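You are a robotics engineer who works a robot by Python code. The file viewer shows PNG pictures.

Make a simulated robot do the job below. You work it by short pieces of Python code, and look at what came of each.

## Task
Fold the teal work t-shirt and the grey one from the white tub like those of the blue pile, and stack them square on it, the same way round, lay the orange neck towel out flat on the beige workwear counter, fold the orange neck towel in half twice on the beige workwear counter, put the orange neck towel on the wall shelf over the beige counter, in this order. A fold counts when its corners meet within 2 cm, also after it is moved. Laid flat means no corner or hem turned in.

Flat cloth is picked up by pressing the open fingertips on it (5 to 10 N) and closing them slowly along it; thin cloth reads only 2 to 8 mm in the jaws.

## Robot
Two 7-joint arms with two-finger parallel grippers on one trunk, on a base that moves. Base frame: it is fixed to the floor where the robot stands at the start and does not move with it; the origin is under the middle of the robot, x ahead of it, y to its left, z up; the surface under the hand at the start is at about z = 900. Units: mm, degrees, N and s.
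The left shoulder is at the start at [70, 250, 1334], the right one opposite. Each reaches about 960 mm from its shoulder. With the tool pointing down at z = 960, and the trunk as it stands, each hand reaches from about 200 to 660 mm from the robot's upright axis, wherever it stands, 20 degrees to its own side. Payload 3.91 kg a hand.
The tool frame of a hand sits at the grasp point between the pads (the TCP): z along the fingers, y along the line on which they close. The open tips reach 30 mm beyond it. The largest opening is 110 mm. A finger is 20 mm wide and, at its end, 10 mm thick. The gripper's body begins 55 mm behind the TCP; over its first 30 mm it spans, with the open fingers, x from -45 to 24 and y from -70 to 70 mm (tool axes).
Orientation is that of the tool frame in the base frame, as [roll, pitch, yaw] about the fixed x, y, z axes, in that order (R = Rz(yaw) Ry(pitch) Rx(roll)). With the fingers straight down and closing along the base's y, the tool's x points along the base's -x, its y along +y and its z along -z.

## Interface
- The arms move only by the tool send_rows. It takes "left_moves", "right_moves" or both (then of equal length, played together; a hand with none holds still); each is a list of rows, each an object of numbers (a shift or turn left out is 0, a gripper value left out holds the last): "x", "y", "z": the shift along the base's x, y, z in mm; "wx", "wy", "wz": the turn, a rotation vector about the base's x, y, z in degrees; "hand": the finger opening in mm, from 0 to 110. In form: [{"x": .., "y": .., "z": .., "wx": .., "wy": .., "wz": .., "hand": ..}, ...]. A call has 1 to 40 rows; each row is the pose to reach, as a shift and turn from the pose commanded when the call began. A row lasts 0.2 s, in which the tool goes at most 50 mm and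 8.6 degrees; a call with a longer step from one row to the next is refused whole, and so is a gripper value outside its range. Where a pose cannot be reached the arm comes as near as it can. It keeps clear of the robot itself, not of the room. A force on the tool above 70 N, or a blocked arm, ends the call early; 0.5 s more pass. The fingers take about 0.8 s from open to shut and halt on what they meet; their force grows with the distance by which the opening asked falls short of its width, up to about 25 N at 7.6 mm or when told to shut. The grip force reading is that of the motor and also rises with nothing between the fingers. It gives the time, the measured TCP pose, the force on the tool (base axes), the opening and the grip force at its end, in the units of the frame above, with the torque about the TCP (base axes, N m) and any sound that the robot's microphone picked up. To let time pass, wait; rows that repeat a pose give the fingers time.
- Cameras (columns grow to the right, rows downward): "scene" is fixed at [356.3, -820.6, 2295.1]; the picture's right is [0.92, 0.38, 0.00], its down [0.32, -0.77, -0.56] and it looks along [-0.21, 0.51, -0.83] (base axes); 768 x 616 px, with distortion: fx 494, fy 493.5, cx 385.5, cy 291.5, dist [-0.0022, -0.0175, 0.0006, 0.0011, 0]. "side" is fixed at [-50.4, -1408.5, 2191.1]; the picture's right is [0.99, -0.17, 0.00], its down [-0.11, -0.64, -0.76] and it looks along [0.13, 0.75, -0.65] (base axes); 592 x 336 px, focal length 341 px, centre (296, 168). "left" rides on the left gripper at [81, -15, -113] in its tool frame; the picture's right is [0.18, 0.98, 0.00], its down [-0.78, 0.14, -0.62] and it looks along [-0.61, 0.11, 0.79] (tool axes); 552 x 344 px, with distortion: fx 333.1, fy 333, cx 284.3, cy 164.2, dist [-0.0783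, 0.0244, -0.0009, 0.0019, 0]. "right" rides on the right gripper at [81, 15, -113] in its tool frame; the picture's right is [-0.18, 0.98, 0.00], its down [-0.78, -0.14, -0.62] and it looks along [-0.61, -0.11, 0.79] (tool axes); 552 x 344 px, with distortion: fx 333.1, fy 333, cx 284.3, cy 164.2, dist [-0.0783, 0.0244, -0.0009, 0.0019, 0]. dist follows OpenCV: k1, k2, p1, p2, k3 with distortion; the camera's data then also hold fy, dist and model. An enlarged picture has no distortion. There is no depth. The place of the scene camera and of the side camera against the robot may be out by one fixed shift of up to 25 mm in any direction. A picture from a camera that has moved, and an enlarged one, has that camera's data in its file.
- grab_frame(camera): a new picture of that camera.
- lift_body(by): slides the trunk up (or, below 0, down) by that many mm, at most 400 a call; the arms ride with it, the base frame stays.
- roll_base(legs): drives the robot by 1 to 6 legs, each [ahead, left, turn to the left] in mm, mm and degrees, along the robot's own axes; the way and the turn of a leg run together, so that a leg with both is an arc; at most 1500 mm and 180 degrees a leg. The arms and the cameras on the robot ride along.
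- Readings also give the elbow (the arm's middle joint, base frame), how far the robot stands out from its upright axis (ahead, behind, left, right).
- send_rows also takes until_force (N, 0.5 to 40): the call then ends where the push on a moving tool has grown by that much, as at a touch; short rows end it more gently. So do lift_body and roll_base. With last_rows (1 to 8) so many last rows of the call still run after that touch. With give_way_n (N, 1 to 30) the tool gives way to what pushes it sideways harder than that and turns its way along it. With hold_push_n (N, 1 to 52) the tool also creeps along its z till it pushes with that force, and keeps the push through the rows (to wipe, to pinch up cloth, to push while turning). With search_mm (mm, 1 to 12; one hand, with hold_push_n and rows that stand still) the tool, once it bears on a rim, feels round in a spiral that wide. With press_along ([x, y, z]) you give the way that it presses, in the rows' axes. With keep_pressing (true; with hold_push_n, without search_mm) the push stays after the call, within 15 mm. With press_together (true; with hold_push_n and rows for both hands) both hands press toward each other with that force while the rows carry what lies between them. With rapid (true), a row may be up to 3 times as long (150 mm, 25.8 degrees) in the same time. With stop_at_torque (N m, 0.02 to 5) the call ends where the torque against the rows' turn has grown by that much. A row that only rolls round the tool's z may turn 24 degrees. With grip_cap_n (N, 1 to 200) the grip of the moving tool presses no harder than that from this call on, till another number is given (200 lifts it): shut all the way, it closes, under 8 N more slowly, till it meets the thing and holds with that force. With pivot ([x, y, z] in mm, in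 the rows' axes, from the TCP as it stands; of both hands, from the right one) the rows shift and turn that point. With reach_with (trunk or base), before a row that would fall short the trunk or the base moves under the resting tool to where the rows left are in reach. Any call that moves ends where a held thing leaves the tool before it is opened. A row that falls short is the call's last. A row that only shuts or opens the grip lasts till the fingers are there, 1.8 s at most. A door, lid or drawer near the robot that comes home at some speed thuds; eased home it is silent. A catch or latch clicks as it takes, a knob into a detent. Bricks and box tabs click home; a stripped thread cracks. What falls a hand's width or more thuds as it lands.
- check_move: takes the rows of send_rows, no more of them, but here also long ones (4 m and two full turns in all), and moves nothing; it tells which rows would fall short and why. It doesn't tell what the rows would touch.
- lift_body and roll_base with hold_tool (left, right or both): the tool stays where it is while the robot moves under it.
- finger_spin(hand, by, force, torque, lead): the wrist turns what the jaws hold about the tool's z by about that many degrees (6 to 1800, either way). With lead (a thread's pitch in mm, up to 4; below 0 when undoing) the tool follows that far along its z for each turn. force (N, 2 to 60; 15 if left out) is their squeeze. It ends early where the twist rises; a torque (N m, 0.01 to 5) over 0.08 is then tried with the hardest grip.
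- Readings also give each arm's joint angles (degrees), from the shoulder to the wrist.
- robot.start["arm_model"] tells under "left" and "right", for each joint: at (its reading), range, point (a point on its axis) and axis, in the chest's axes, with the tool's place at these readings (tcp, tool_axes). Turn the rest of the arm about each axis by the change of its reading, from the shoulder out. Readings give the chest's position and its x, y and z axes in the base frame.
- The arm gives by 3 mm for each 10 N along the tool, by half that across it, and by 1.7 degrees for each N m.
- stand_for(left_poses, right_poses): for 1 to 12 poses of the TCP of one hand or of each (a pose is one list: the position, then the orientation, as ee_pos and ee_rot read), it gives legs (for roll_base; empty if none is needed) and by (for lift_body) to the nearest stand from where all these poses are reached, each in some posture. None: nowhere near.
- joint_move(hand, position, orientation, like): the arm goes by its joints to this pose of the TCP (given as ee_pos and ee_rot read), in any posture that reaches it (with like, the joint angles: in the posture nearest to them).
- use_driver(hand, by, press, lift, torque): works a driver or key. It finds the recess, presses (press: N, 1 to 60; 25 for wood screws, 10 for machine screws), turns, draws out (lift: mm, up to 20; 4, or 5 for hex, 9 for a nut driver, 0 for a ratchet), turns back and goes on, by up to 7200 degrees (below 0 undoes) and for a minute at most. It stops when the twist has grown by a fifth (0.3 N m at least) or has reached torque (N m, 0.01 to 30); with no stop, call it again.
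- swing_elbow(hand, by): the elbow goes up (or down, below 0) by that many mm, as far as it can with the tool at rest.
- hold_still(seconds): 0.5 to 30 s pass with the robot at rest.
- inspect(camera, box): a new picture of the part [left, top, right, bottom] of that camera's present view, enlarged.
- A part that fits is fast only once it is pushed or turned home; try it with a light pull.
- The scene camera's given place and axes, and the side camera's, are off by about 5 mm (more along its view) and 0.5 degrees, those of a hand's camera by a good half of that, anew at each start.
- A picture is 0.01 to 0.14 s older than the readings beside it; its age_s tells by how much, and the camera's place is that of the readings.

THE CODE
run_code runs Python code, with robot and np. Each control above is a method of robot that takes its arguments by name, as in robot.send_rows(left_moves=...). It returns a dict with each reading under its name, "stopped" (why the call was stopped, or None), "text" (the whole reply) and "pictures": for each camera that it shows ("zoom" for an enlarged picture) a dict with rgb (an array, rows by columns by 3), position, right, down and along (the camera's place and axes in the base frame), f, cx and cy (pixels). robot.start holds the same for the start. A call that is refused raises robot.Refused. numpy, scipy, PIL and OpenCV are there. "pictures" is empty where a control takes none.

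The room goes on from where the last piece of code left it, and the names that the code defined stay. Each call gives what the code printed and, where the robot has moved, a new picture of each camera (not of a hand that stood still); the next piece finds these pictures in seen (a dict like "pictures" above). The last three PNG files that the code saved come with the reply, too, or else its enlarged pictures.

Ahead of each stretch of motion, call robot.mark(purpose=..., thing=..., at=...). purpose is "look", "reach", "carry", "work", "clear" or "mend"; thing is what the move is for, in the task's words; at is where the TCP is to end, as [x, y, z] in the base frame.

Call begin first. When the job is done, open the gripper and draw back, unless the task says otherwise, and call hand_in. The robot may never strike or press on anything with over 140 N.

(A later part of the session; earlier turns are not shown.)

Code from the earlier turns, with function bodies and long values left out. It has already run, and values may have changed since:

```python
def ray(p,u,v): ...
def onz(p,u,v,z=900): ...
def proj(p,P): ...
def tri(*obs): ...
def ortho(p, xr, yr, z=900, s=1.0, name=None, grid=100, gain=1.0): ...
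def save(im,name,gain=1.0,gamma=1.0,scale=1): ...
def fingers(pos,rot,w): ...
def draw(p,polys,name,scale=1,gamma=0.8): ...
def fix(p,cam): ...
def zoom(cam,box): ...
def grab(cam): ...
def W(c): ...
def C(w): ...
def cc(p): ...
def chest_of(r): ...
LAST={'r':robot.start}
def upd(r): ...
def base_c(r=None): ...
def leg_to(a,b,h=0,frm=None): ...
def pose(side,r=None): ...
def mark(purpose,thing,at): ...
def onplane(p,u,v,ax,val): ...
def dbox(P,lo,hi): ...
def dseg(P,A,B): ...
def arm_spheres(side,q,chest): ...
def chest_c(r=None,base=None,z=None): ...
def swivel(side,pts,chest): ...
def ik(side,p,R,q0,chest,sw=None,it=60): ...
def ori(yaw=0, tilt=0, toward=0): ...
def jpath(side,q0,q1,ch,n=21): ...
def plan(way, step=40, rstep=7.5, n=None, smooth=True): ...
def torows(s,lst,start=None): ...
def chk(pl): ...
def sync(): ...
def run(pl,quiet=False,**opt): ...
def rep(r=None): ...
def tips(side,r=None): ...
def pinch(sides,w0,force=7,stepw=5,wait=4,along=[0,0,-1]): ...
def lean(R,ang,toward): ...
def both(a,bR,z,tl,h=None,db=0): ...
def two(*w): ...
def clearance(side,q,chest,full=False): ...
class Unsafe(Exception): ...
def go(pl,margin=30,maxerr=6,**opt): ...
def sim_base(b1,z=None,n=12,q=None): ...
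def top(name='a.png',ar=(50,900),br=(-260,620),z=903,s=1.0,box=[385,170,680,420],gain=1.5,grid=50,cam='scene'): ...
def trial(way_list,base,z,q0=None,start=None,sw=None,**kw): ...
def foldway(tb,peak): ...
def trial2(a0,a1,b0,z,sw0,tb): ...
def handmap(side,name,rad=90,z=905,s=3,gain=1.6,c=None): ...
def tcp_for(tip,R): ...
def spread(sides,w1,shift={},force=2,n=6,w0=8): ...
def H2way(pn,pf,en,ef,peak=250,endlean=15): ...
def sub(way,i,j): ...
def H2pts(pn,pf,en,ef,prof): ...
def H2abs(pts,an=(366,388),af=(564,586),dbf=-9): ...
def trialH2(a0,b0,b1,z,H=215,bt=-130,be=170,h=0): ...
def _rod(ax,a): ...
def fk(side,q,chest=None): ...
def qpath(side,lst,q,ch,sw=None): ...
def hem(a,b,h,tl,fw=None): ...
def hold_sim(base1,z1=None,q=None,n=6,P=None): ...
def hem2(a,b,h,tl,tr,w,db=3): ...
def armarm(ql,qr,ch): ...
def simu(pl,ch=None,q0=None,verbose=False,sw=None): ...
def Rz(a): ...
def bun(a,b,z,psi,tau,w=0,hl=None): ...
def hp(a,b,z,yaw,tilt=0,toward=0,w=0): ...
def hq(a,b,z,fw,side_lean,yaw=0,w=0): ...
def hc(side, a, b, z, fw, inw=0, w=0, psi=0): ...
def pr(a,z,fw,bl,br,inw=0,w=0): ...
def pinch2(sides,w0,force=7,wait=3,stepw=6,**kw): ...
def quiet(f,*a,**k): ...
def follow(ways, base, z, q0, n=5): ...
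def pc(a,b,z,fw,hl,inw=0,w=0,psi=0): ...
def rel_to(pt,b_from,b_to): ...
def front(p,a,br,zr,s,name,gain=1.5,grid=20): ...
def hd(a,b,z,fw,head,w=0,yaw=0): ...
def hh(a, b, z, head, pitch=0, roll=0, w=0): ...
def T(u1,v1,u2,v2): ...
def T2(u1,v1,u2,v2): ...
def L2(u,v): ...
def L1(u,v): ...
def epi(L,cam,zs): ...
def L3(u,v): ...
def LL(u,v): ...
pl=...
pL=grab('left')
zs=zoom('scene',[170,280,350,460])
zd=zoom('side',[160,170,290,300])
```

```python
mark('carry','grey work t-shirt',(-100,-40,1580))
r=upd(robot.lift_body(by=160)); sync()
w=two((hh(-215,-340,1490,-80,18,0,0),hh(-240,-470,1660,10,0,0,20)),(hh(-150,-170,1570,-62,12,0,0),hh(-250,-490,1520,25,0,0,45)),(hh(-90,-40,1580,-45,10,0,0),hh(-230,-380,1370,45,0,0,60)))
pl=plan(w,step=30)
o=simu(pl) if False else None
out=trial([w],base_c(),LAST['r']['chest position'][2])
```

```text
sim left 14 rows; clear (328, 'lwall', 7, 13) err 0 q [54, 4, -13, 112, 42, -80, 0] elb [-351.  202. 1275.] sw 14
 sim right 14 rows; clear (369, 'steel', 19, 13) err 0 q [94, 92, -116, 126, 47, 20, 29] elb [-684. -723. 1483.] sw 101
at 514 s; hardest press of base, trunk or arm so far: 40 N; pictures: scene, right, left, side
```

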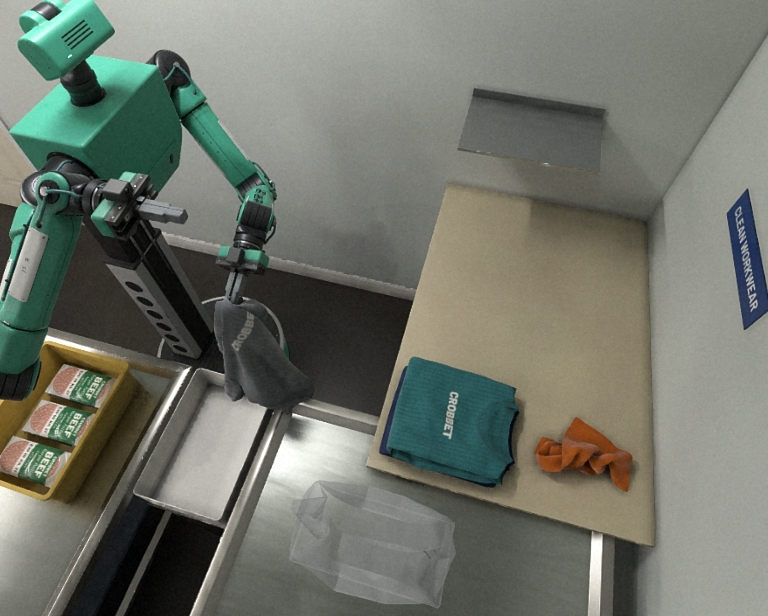

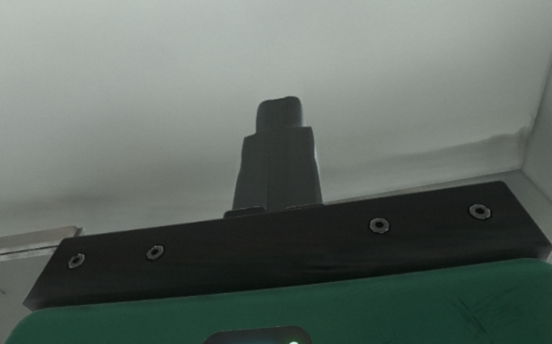

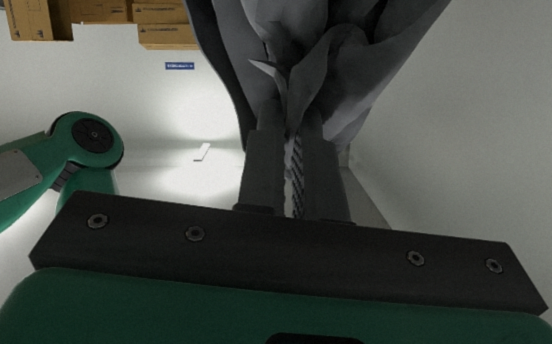

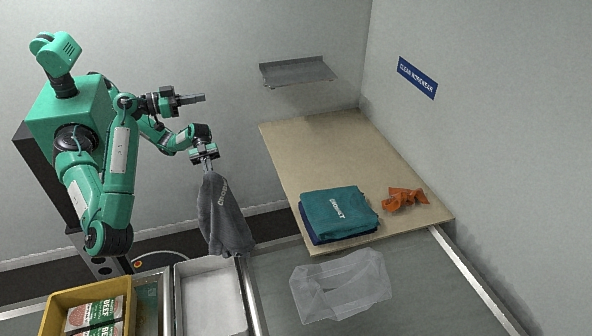

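```python
for mid,end in (((-190,-440,1540,15,5,0,45),(-170,-300,1350,35,5,0,60)),((-160,-420,1540,10,15,0,45),(-150,-290,1350,30,10,0,60)),((-190,-440,1540,5,20,0,45),(-170,-270,1350,25,10,0,60))):
    w=two((hh(-215,-340,1490,-80,18,0,0),hh(-215,-450,1670,5,0,0,20)),(hh(-140,-160,1570,-62,12,0,0),hh(*mid)),(hh(-70,-10,1580,-45,10,0,0),hh(*end)))
    out=trial([w,{'right':[hh(-90,-60,1310,60,0,0,60)]}],base_c(),LAST['r']['chest position'][2])
```

```text
sim left 16 rows; clear (312, 'lwall', 7, 15) err 0 q [55, 7, -10, 109, 46, -79, -4] elb [-350.  218. 1278.] sw 13
 sim right 16 rows; clear (363, 'steel', 19, 15) err 0 q [30, 71, -45, 128, 0, -16, 70] elb [-603. -696. 1373.] sw 82
 sim right 7 rows; clear (355, 'steel', 19, 2) err 0 q [58, 38, -75, 100, 7, 2, 58] elb [-408. -557. 1324.] sw 75
 sim left 16 rows; clear (312, 'lwall', 7, 15) err 0 q [55, 7, -10, 109, 46, -79, -4] elb [-350.  218. 1278.] sw 13
 sim right 16 rows; clear (355, 'steel', 7, 15) err 0 q [24, 59, -31, 128, 26, -31, 39] elb [-585. -661. 1302.] sw 67
 sim right 6 rows; clear (333, 'steel', 7, 2) err 0 q [60, 39, -77, 100, 48, 3, 18] elb [-405. -558. 1333.] sw 77
 sim left 17 rows; clear (312, 'lwall', 7, 16) err 0 q [55, 7, -10, 109, 46, -79, -4] elb [-350.  218. 1278.] sw 13
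 sim right 17 rows; clear (336, 'steel', 7, 16) err 0 q [24, 56, -33, 134, 13, -42, 48] elb [-578. -647. 1283.] sw 64
 sim right 6 rows; clear (321, 'steel', 7, 1) err 0 q [59, 39, -76, 100, 37, 2, 29] elb [-406. -558. 1330.] sw 76
at 514 s; hardest press of base, trunk or arm so far: 40 N; pictures: none, as the robot has not moved
```

```python
go(plan(w,step=28))
r=upd(robot.hold_still(seconds=1.0))
pR=grab('right'); save(np.ascontiguousarray(pR['rgb'][::-1,::-1]),'s1.png',1.5,0.9,2.2)
zs=zoom('scene',[200,120,420,340]); save(zs['rgb'],'s2.png',1.6,0.85,1.5)
zd=zoom('side',[180,70,290,200]); save(zd['rgb'],'s3.png',1.5,0.85,2.2)
```

```text
sim left 23 rows; clear (313, 'lwall', 7, 22) err 0 q [55, 7, -10, 109, 47, -80, -4] elb [-349.  217. 1278.] sw 13
 sim right 23 rows; clear (333, 'steel', 7, 22) err 0 q [24, 55, -34, 134, 13, -43, 48] elb [-573. -650. 1280.] sw 63
t 521.2 stopped: None | base [-755.9  -73.2   -0.1] chest z 1490.1
  left tcp [ -90.1   11.2 1585.6] z [0.7, -0.69, -0.17] y [0.71, 0.71, 0.0] F [-0.8 -0.2 -0.7] w 5.2 g 25.1 elb [-350.  266. 1293.] q [57, 14, -16, 110, 50, -74, 2] sw 22 clr 265 lwall
  right tcp [-196.6 -281.4 1356.4] z [0.89, 0.41, -0.17] y [-0.42, 0.91, -0.0] F [-0.2 -0.2  0.1] w 59.9 g 0.1 elb [-575. -649. 1283.] q [24, 56, -34, 135, 12, -43, 49] sw 64 clr 336 steel
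  extra {'hardest press of base, trunk or arm so far': '40 N', 'stops so far': 1}
at 524 s; hardest press of base, trunk or arm so far: 40 N; pictures: scene, right, left, side, s1.png, s2.png, s3.png
```

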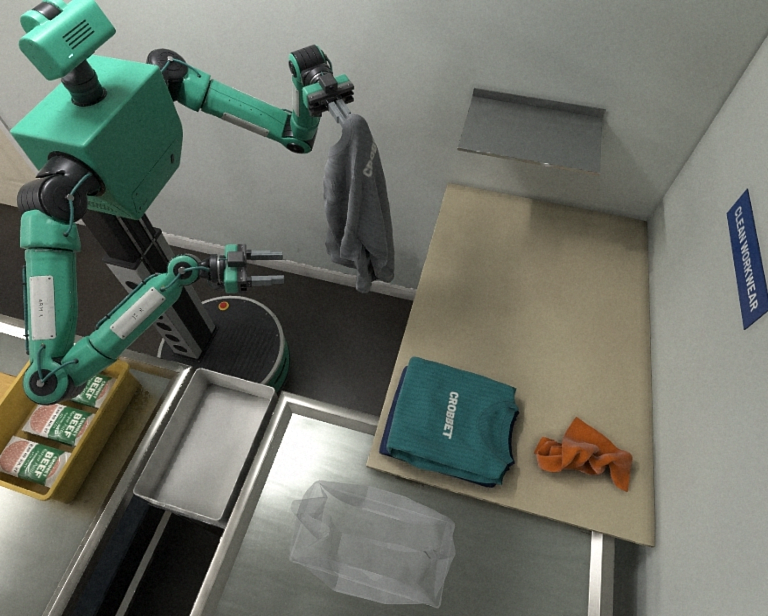

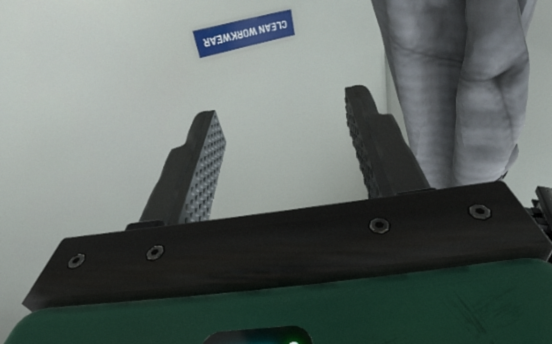

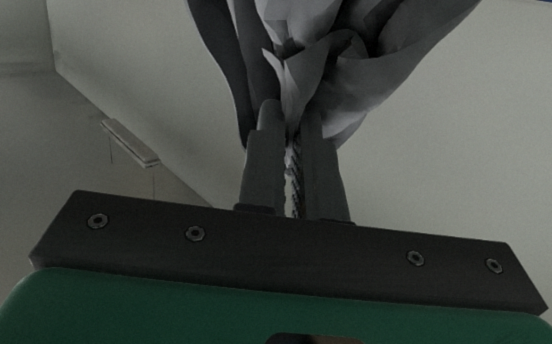

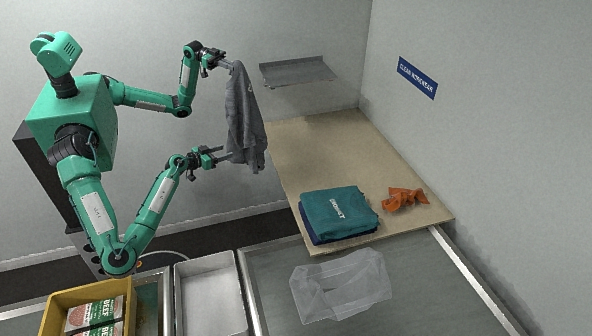

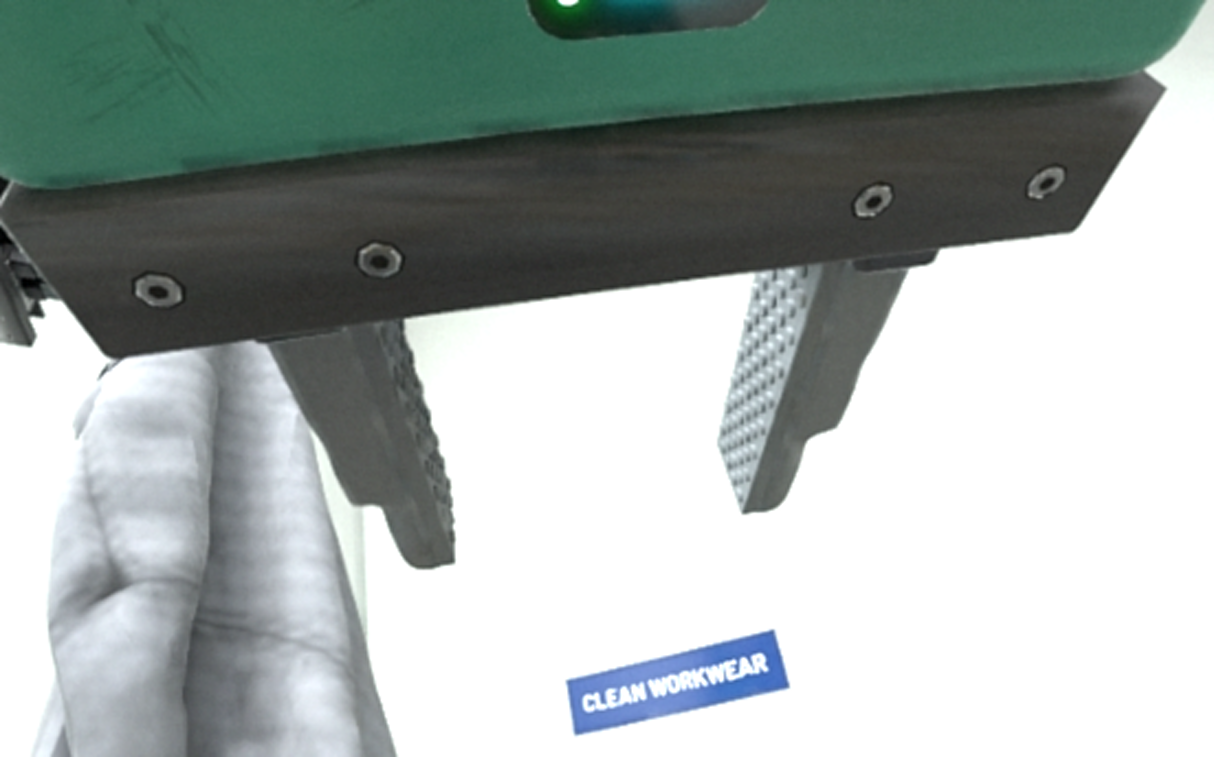

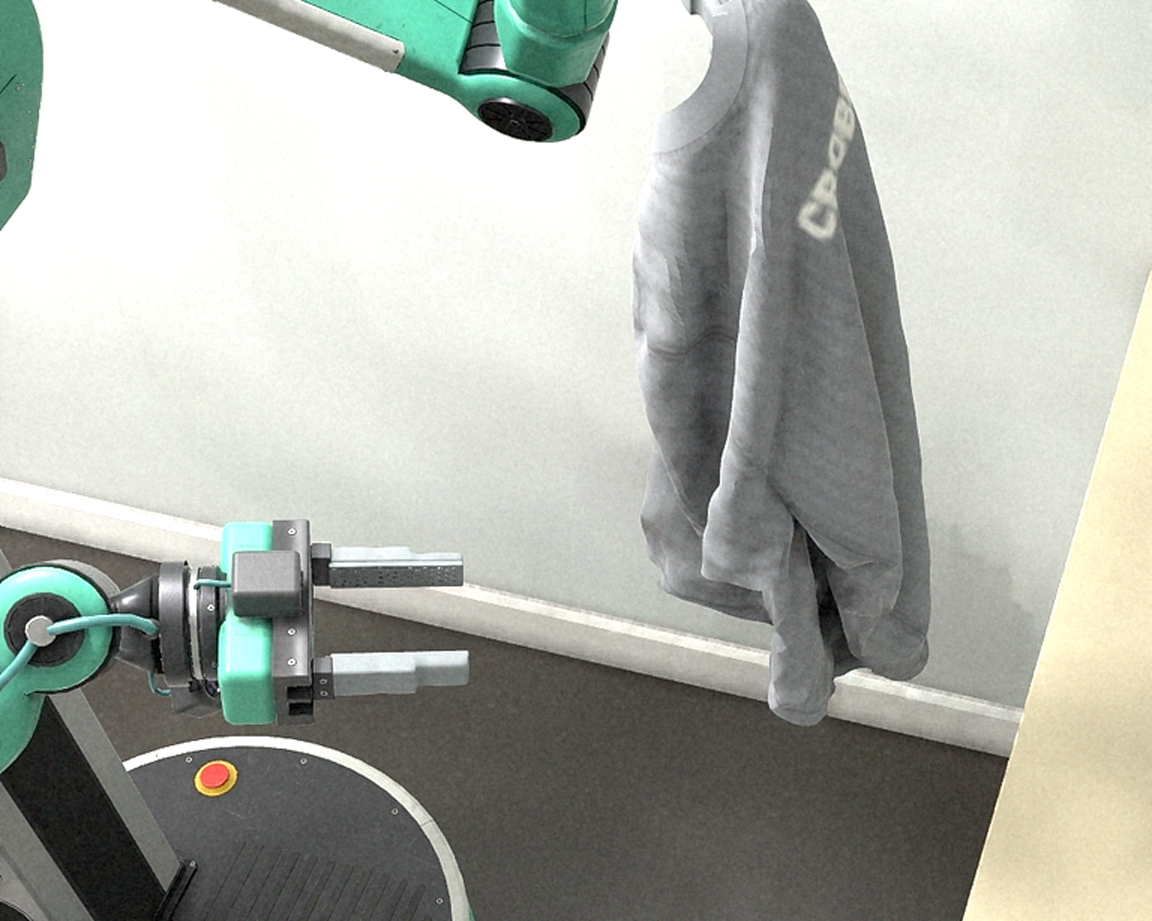

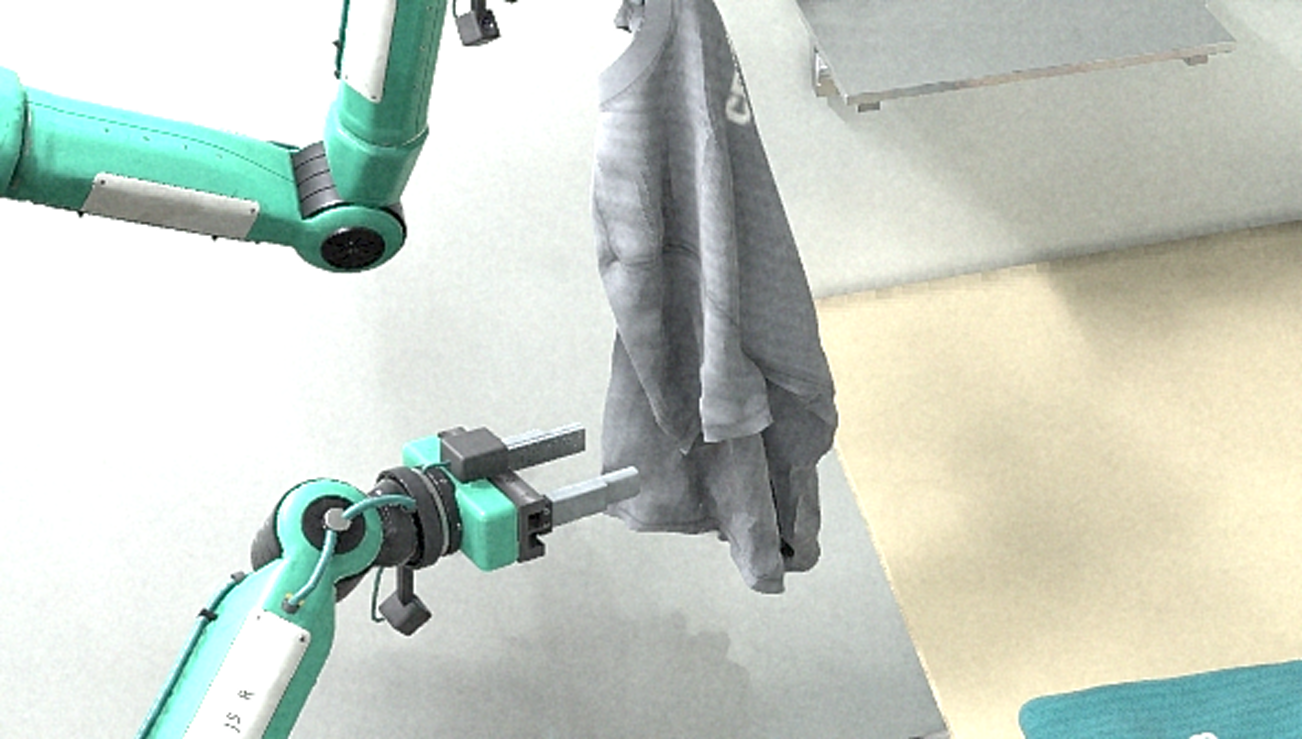

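```python
zr=zoom('right',[400,0,551,180]); cr=cc(zr); save(np.ascontiguousarray(zr['rgb'][::-1,::-1]),'s1.png',1.3,1.0,2.5)
zs=zoom('scene',[305,150,385,240]); cs=cc(zs); save(zs['rgb'],'s2.png',1.5,1.0,1.5)
zd=zoom('side',[212,85,262,140]); cd=cc(zd); save(zd['rgb'],'s3.png',1.4,1.0,2.4)
def RR(u,v,p=cr,k=2.5):
    H,W_=p['rgb'].shape[:2]; return (p,W_-1-u/k,H-1-v/k)
```

```text
at 524 s; hardest press of base, trunk or arm so far: 40 N; pictures: s1.png, s2.png, s3.png
```

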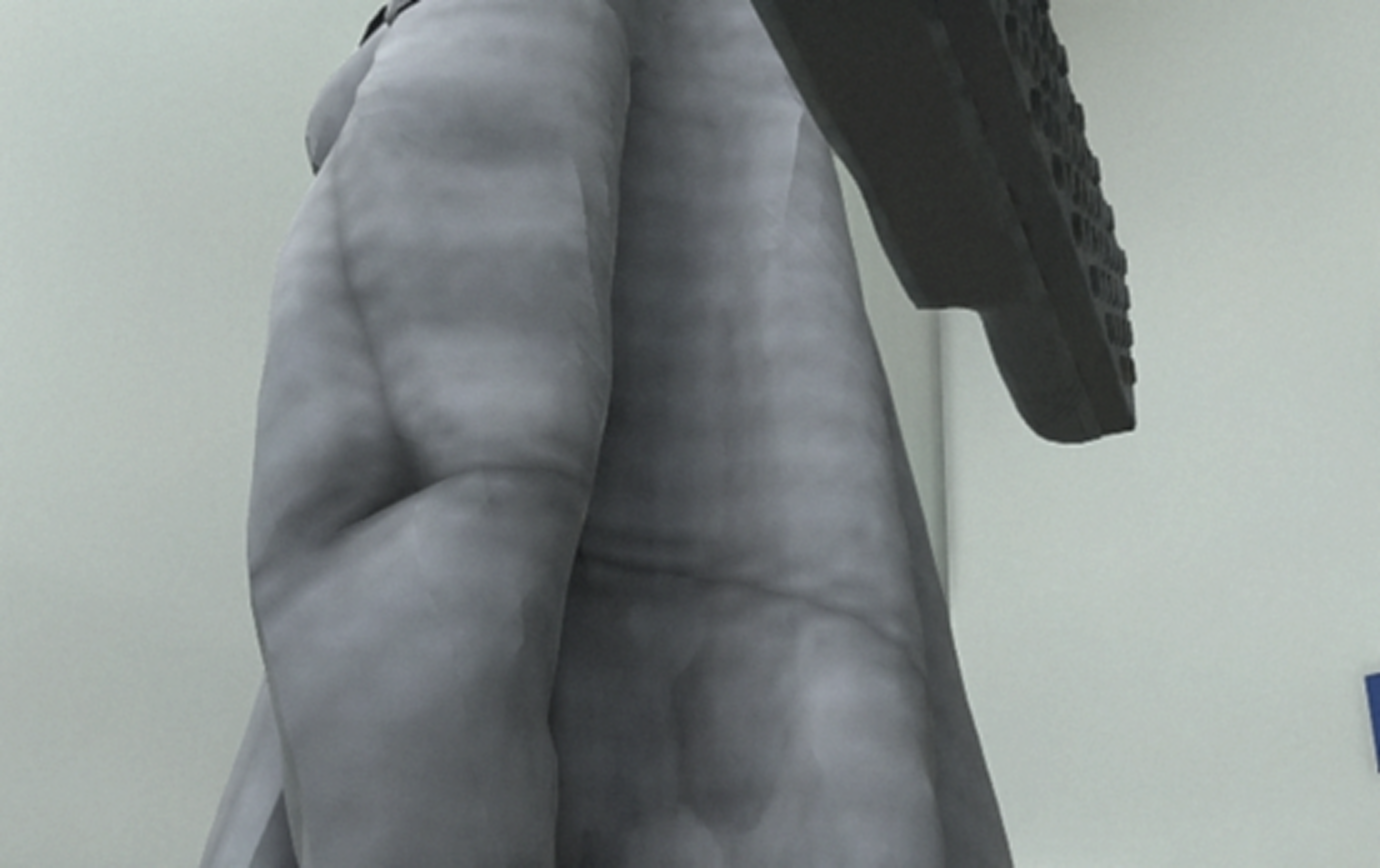

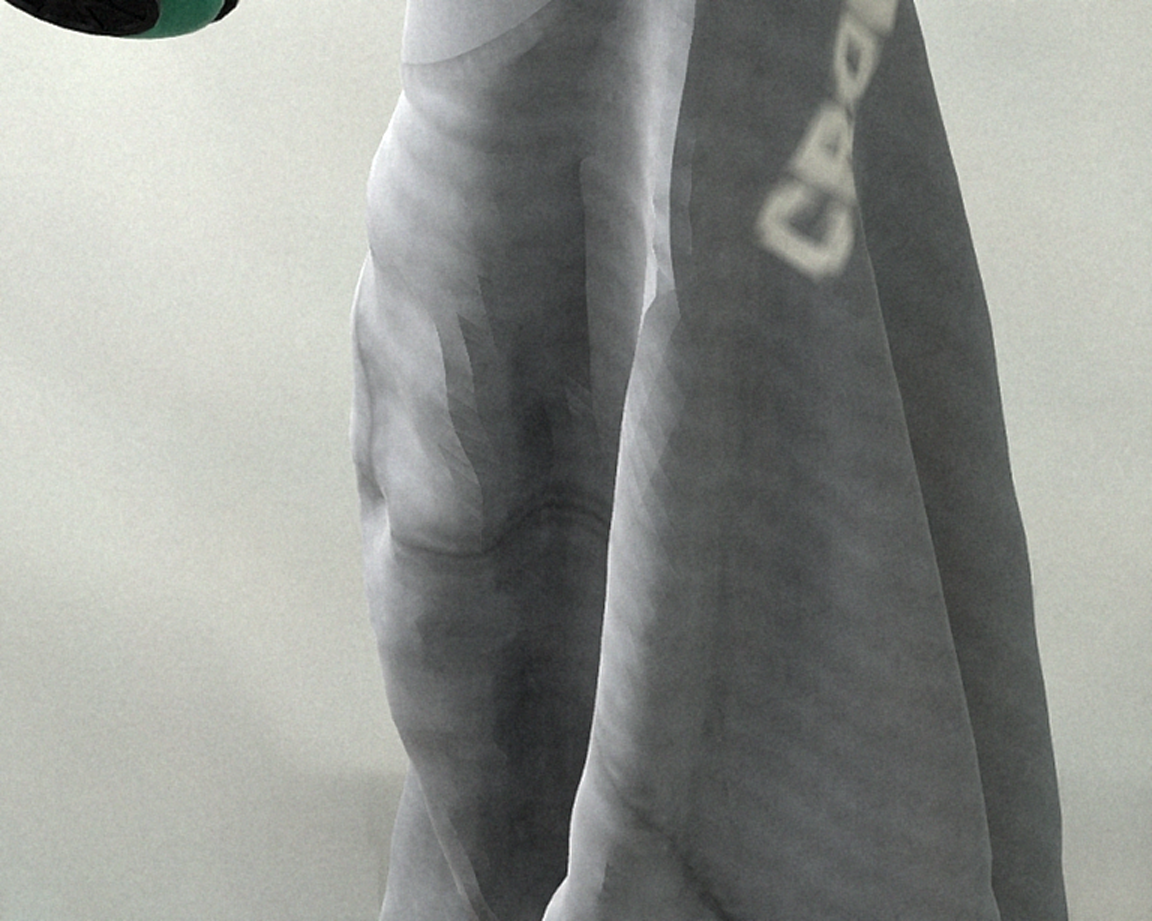

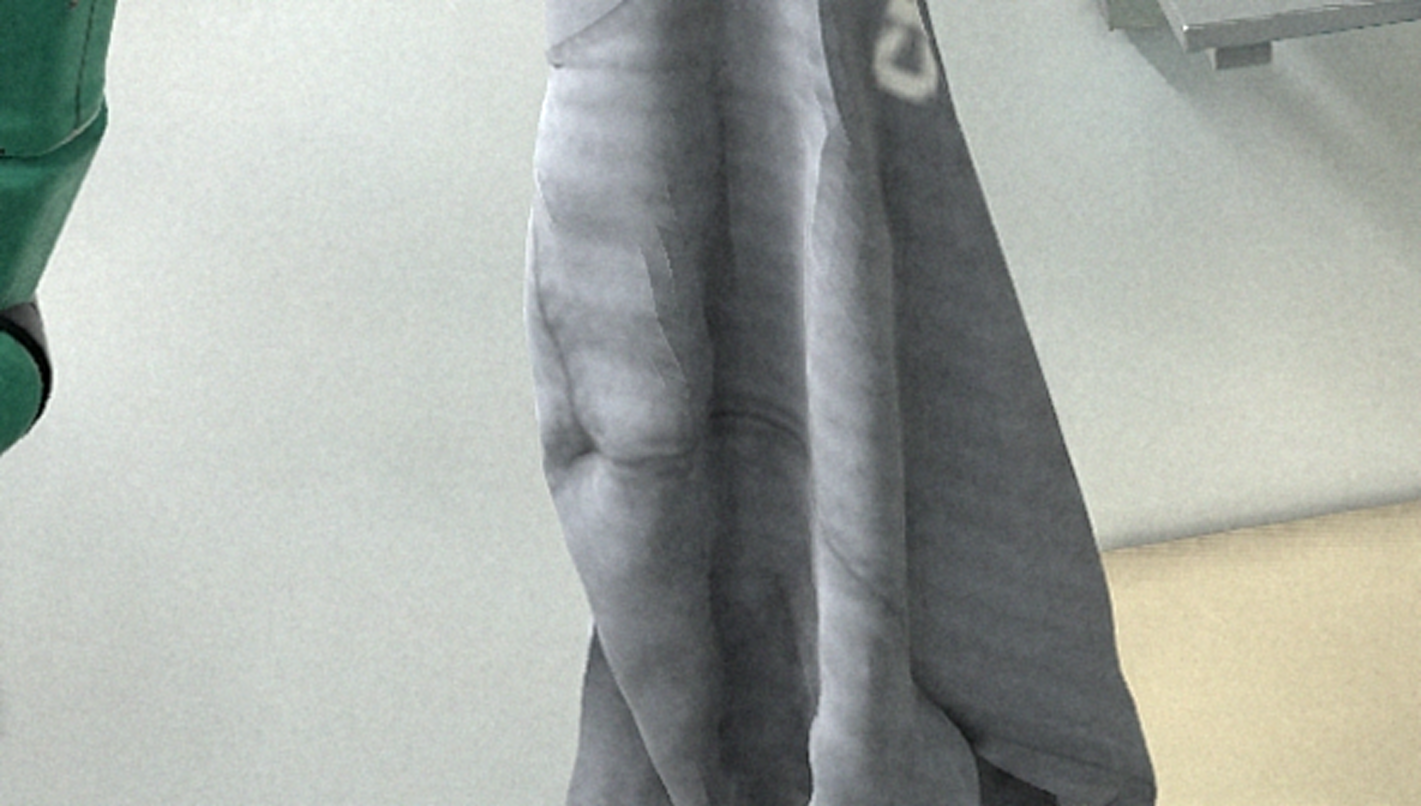

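```python
def S_(u,v): return (cs,u/1.5,v/1.5)
def D_(u,v): return (cd,u/2.4,v/2.4)
print('junction',tri(RR(420,485),S_(385,520),D_(595,455)))
print('front bulge',tri(RR(586,480),S_(483,548),D_(690,462)))
print('front mid',tri(RR(500,467),S_(425,548),D_(640,462)))
print('back',tri(RR(325,540),D_(550,472)))
print('seam up',tri(RR(345,270),D_(540,290)))
print('valley',tri(RR(700,578),S_(555,505),D_(745,418)))
for z in (1320,1310,1300): print(onz(*RR(250,572),z))
print(cr['position'])
```

```text
junction (array([-130.2,  -65.9, 1388.4]), [1.905589107482596, 1.7945091251206462, 0.6235615432901833])
front bulge (array([-102.7,  -73.7, 1389.9]), [1.6159702004377139, 4.4375694656094185, 4.0906594336800906])
front mid (array([-118.3,  -73.2, 1389.8]), [0.9272436432050056, 1.277354707235366, 1.8942610600685752])
back (array([-142.5,  -60.5, 1379.2]), [2.71657085104895, 2.7165708510489464])
seam up (array([-136.4,  -45.6, 1434. ]), [2.386668454614228, 2.3866684546140835])
valley (array([ -80.2,  -62.1, 1387.7]), [18.45174598872777, 14.488795620370098, 4.035413320243368])
[-263.7 -239.2 1320. ]
[-285.5 -273.7 1310. ]
[-307.3 -308.2 1300. ]
[-315.5 -321.4 1296.2]
at 524 s; hardest press of base, trunk or arm so far: 40 N; pictures: none, as the robot has not moved
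```

```python
mark('reach','grey work t-shirt',(-135,-76,1388))
hd_=62; d=np.array([np.cos(np.radians(hd_)),np.sin(np.radians(hd_))])
J=np.array([-128,-66.])
p1=J-d*110; p2=J-d*40
go(plan({'right':[hh(p1[0]-4,p1[1],1378,52,3,0,72),hh(p2[0],p2[1],1388,hd_,0,0,74)]},step=30))
pR=grab('right'); save(np.ascontiguousarray(pR['rgb'][::-1,::-1]),'s1.png',1.3,0.9,2.2)
zs=zoom('scene',[270,140,400,270]); cs=cc(zs); save(zs['rgb'],'s2.png',1.5,1.0,1.5)
zd=zoom('side',[200,85,270,150]); cd=cc(zd); save(zd['rgb'],'s3.png',1.4,1.0,2.4)
```

```text
sim right 7 rows; clear (341, 'steel', 7, 0) err 0 q [65, 49, -75, 115, 48, -3, 25] elb [-434. -617. 1377.] sw 79
t 525.9 stopped: None | base [-755.9  -73.2   -0.1] chest z 1490.1
  left tcp [ -91.4   11.2 1585.9] z [0.7, -0.69, -0.17] y [0.7, 0.71, 0.0] F [-0.9 -0.4 -0.9] w 5.2 g 25.0 elb [-350.  266. 1292.] q [57, 14, -16, 110, 50, -74, 3] sw 22 clr 264 lwall
  right tcp [-161.6 -129.  1388.3] z [0.47, 0.88, 0.0] y [-0.88, 0.47, 0.01] F [-0.1  0.   0.2] w 75.1 g 0.1 elb [-439. -617. 1376.] q [64, 50, -74, 116, 48, -3, 25] sw 79 clr 425 steel
  extra {'hardest press of base, trunk or arm so far': '40 N', 'stops so far': 1}
at 528 s; hardest press of base, trunk or arm so far: 40 N; pictures: scene, right, side, s1.png, s2.png, s3.png
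```

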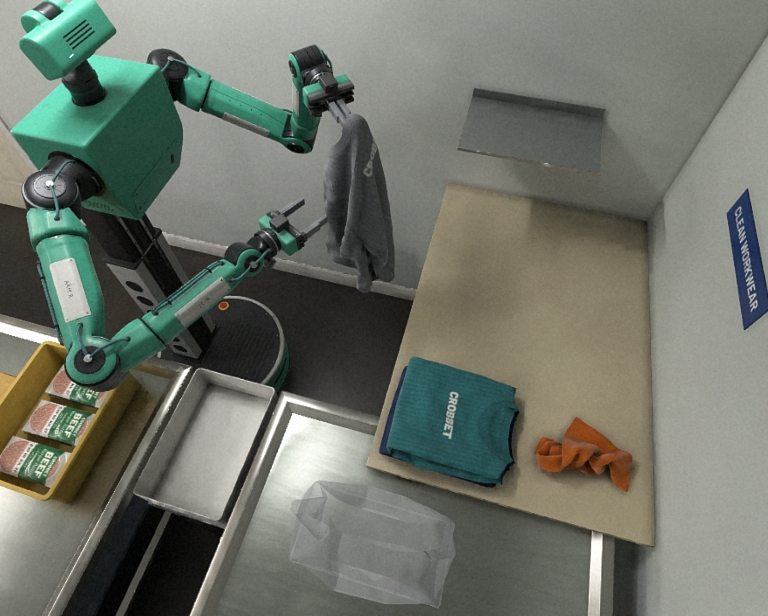

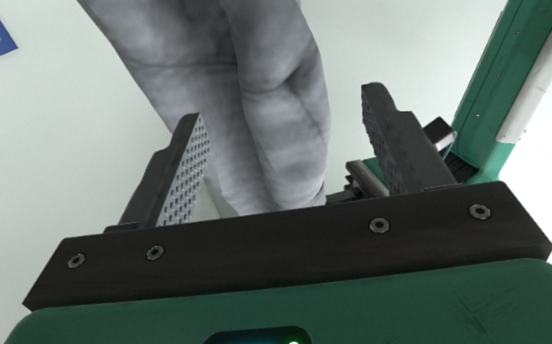

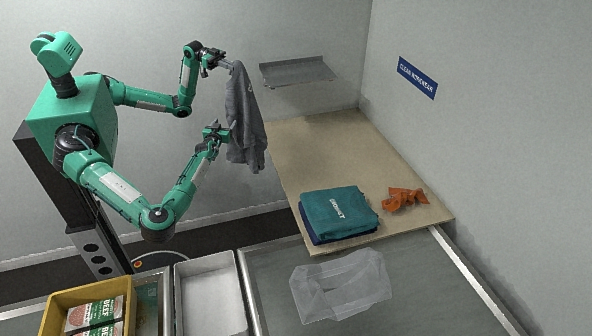

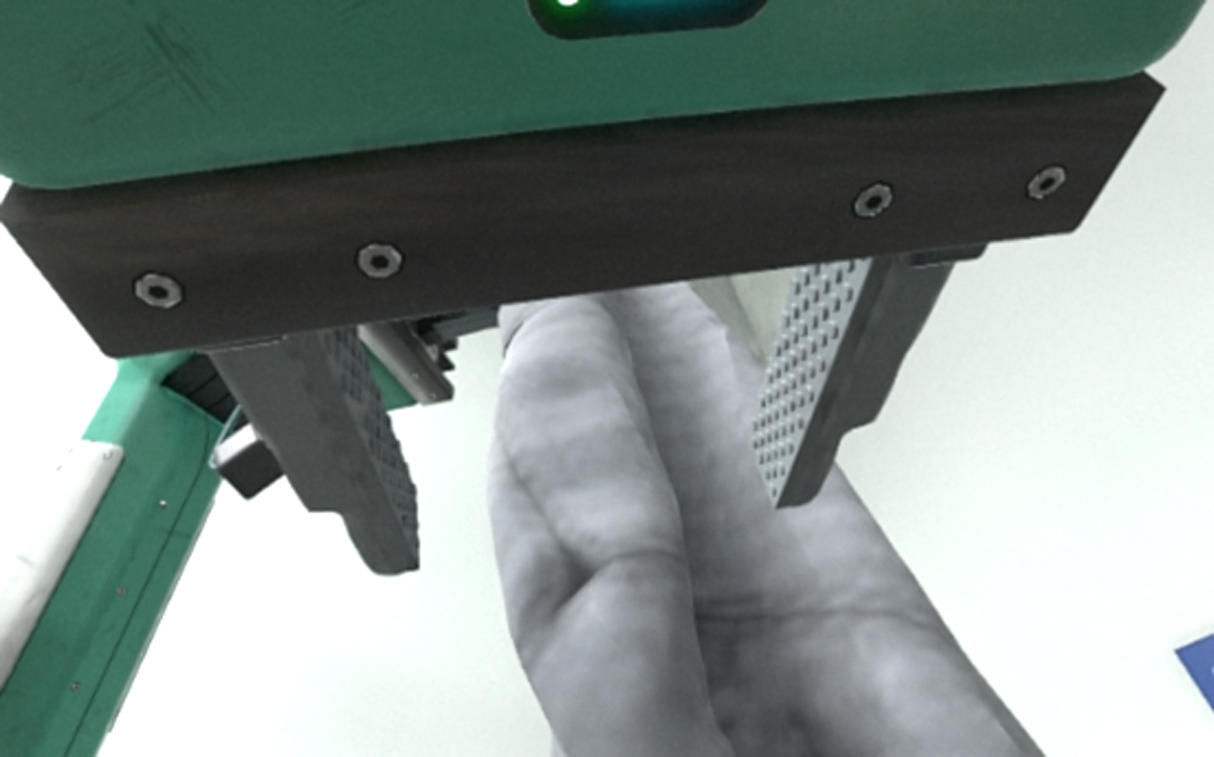

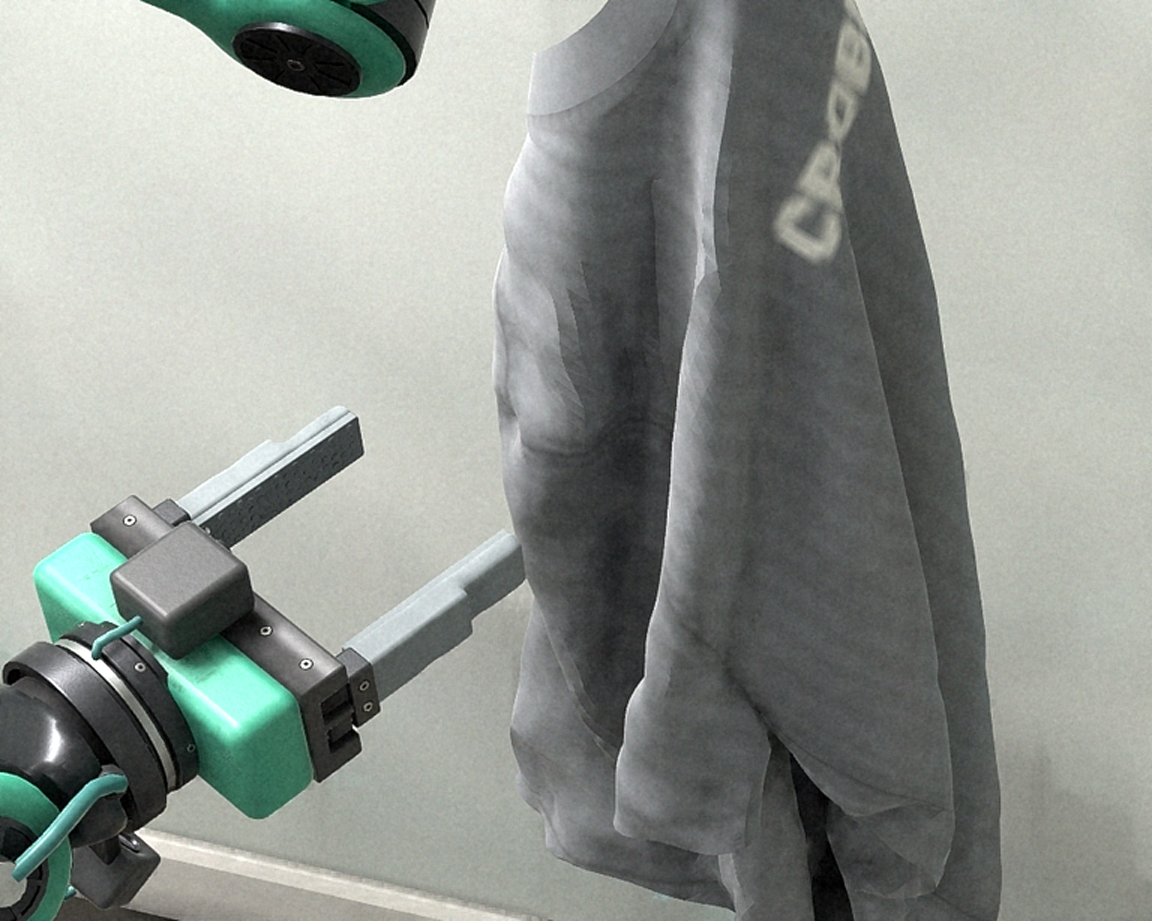

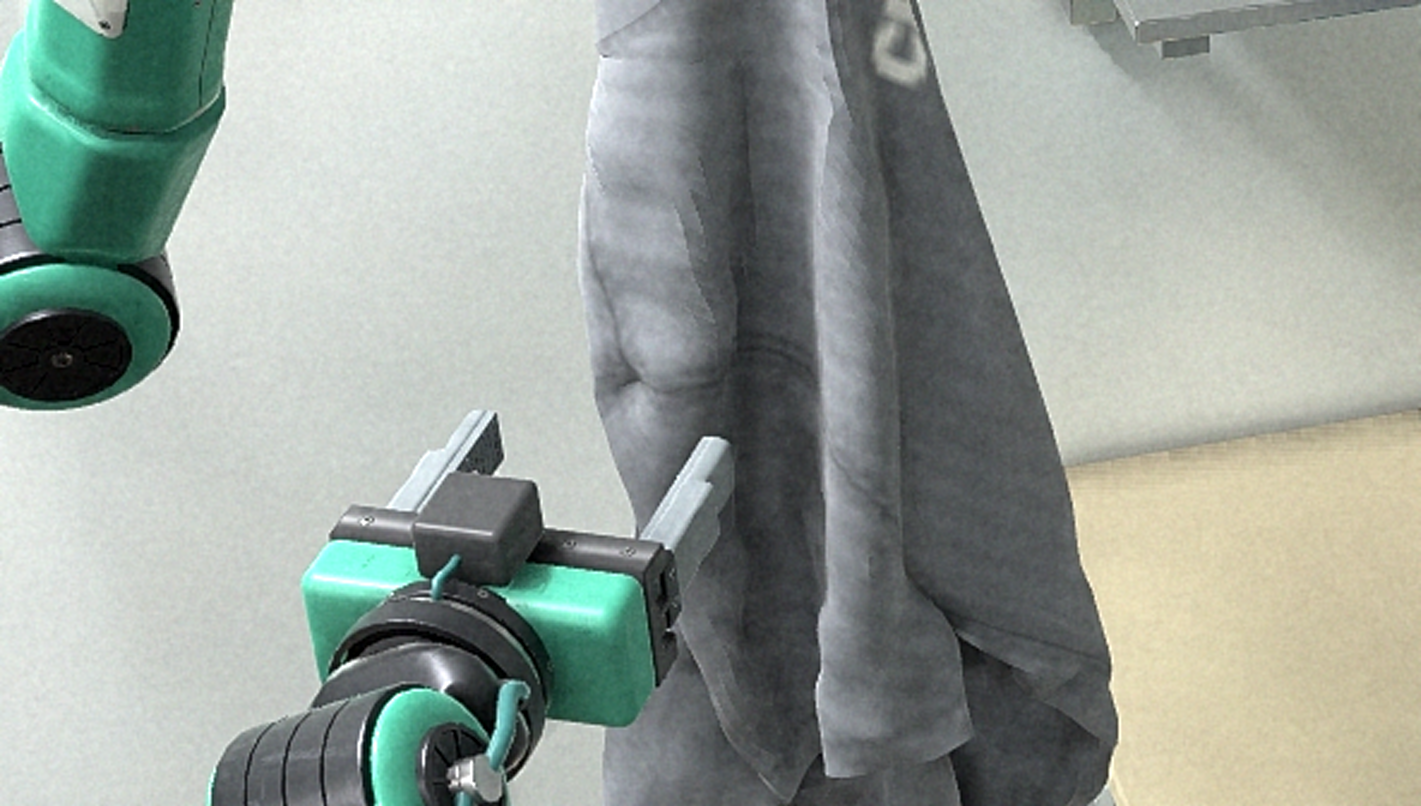

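```python
cR=cc(pR)
Jt=tri(RR(420,485),RR(590,573,cR,2.2)); print(Jt)
print('valley',tri(RR(700,578),RR(770,612,cR,2.2)), 'back',tri(RR(325,540),RR(552,620,cR,2.2)))
J=Jt[0][:2]; zj=Jt[0][2]
p3=J+d*22
go(plan({'right':[hh(p3[0],p3[1],zj,hd_,0,0,72)]},step=18),quiet=True)
go(plan({'right':[hh(p3[0],p3[1],zj,hd_,0,0,0)]},n=6),quiet=True,grip_cap_n=30)
r=upd(robot.send_rows(right_moves=[{'hand':0}]*2)); rep()
pR=grab('right'); save(np.ascontiguousarray(pR['rgb'][::-1,::-1]),'s1.png',1.3,0.9,2.2)
zs=zoom('scene',[290,150,380,240]); cs=cc(zs); save(zs['rgb'],'s2.png',1.5,1.0,1.5)
zd=zoom('side',[200,85,270,150]); cd=cc(zd); save(zd['rgb'],'s3.png',1.4,1.0,2.4)
```

```text
(array([-124.1,  -62. , 1389.7]), [1.0347902448364148, 1.0347902448363204])
valley (array([ -68.2,  -69.5, 1376.5]), [0.4714444689370675, 0.47144446893713426]) back (array([-127.7,  -43.8, 1383.9]), [0.8132052871476855, 0.8132052871479044])
 sim right 4 rows; clear (408, 'steel', 7, 3) err 0 q [64, 39, -73, 108, 47, -7, 24] elb [-391. -562. 1355.] sw 74
 sim right 6 rows; clear (408, 'steel', 7, 1) err 0 q [64, 39, -73, 108, 47, -7, 24] elb [-391. -562. 1355.] sw 74
t 533.5 stopped: None | base [-755.9  -73.2   -0.1] chest z 1490.0
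  left tcp [ -90.5   11.8 1585.4] z [0.7, -0.69, -0.17] y [0.7, 0.71, 0.0] F [-1.  -0.2 -0.5] w 5.2 g 24.8 elb [-350.  266. 1293.] q [57, 14, -16, 110, 50, -74, 2] sw 22 clr 264 lwall
  right tcp [-128.   -69.9 1390.1] z [0.47, 0.88, -0.01] y [-0.88, 0.47, -0.0] F [-0.6 -0.1  0.3] w 3.7 g 25.2 elb [-394. -565. 1357.] q [64, 39, -73, 109, 47, -8, 24] sw 74 clr 410 steel
  extra {'left_mean force': [-1.0, -0.32, -0.53], 'right_mean force': [-0.6, -0.07, 0.36], 'hardest press of base, trunk or arm so far': '40 N', 'stops so far': 1}
at 534 s; hardest press of base, trunk or arm so far: 40 N; pictures: scene, right, side, s1.png, s2.png, s3.png
```

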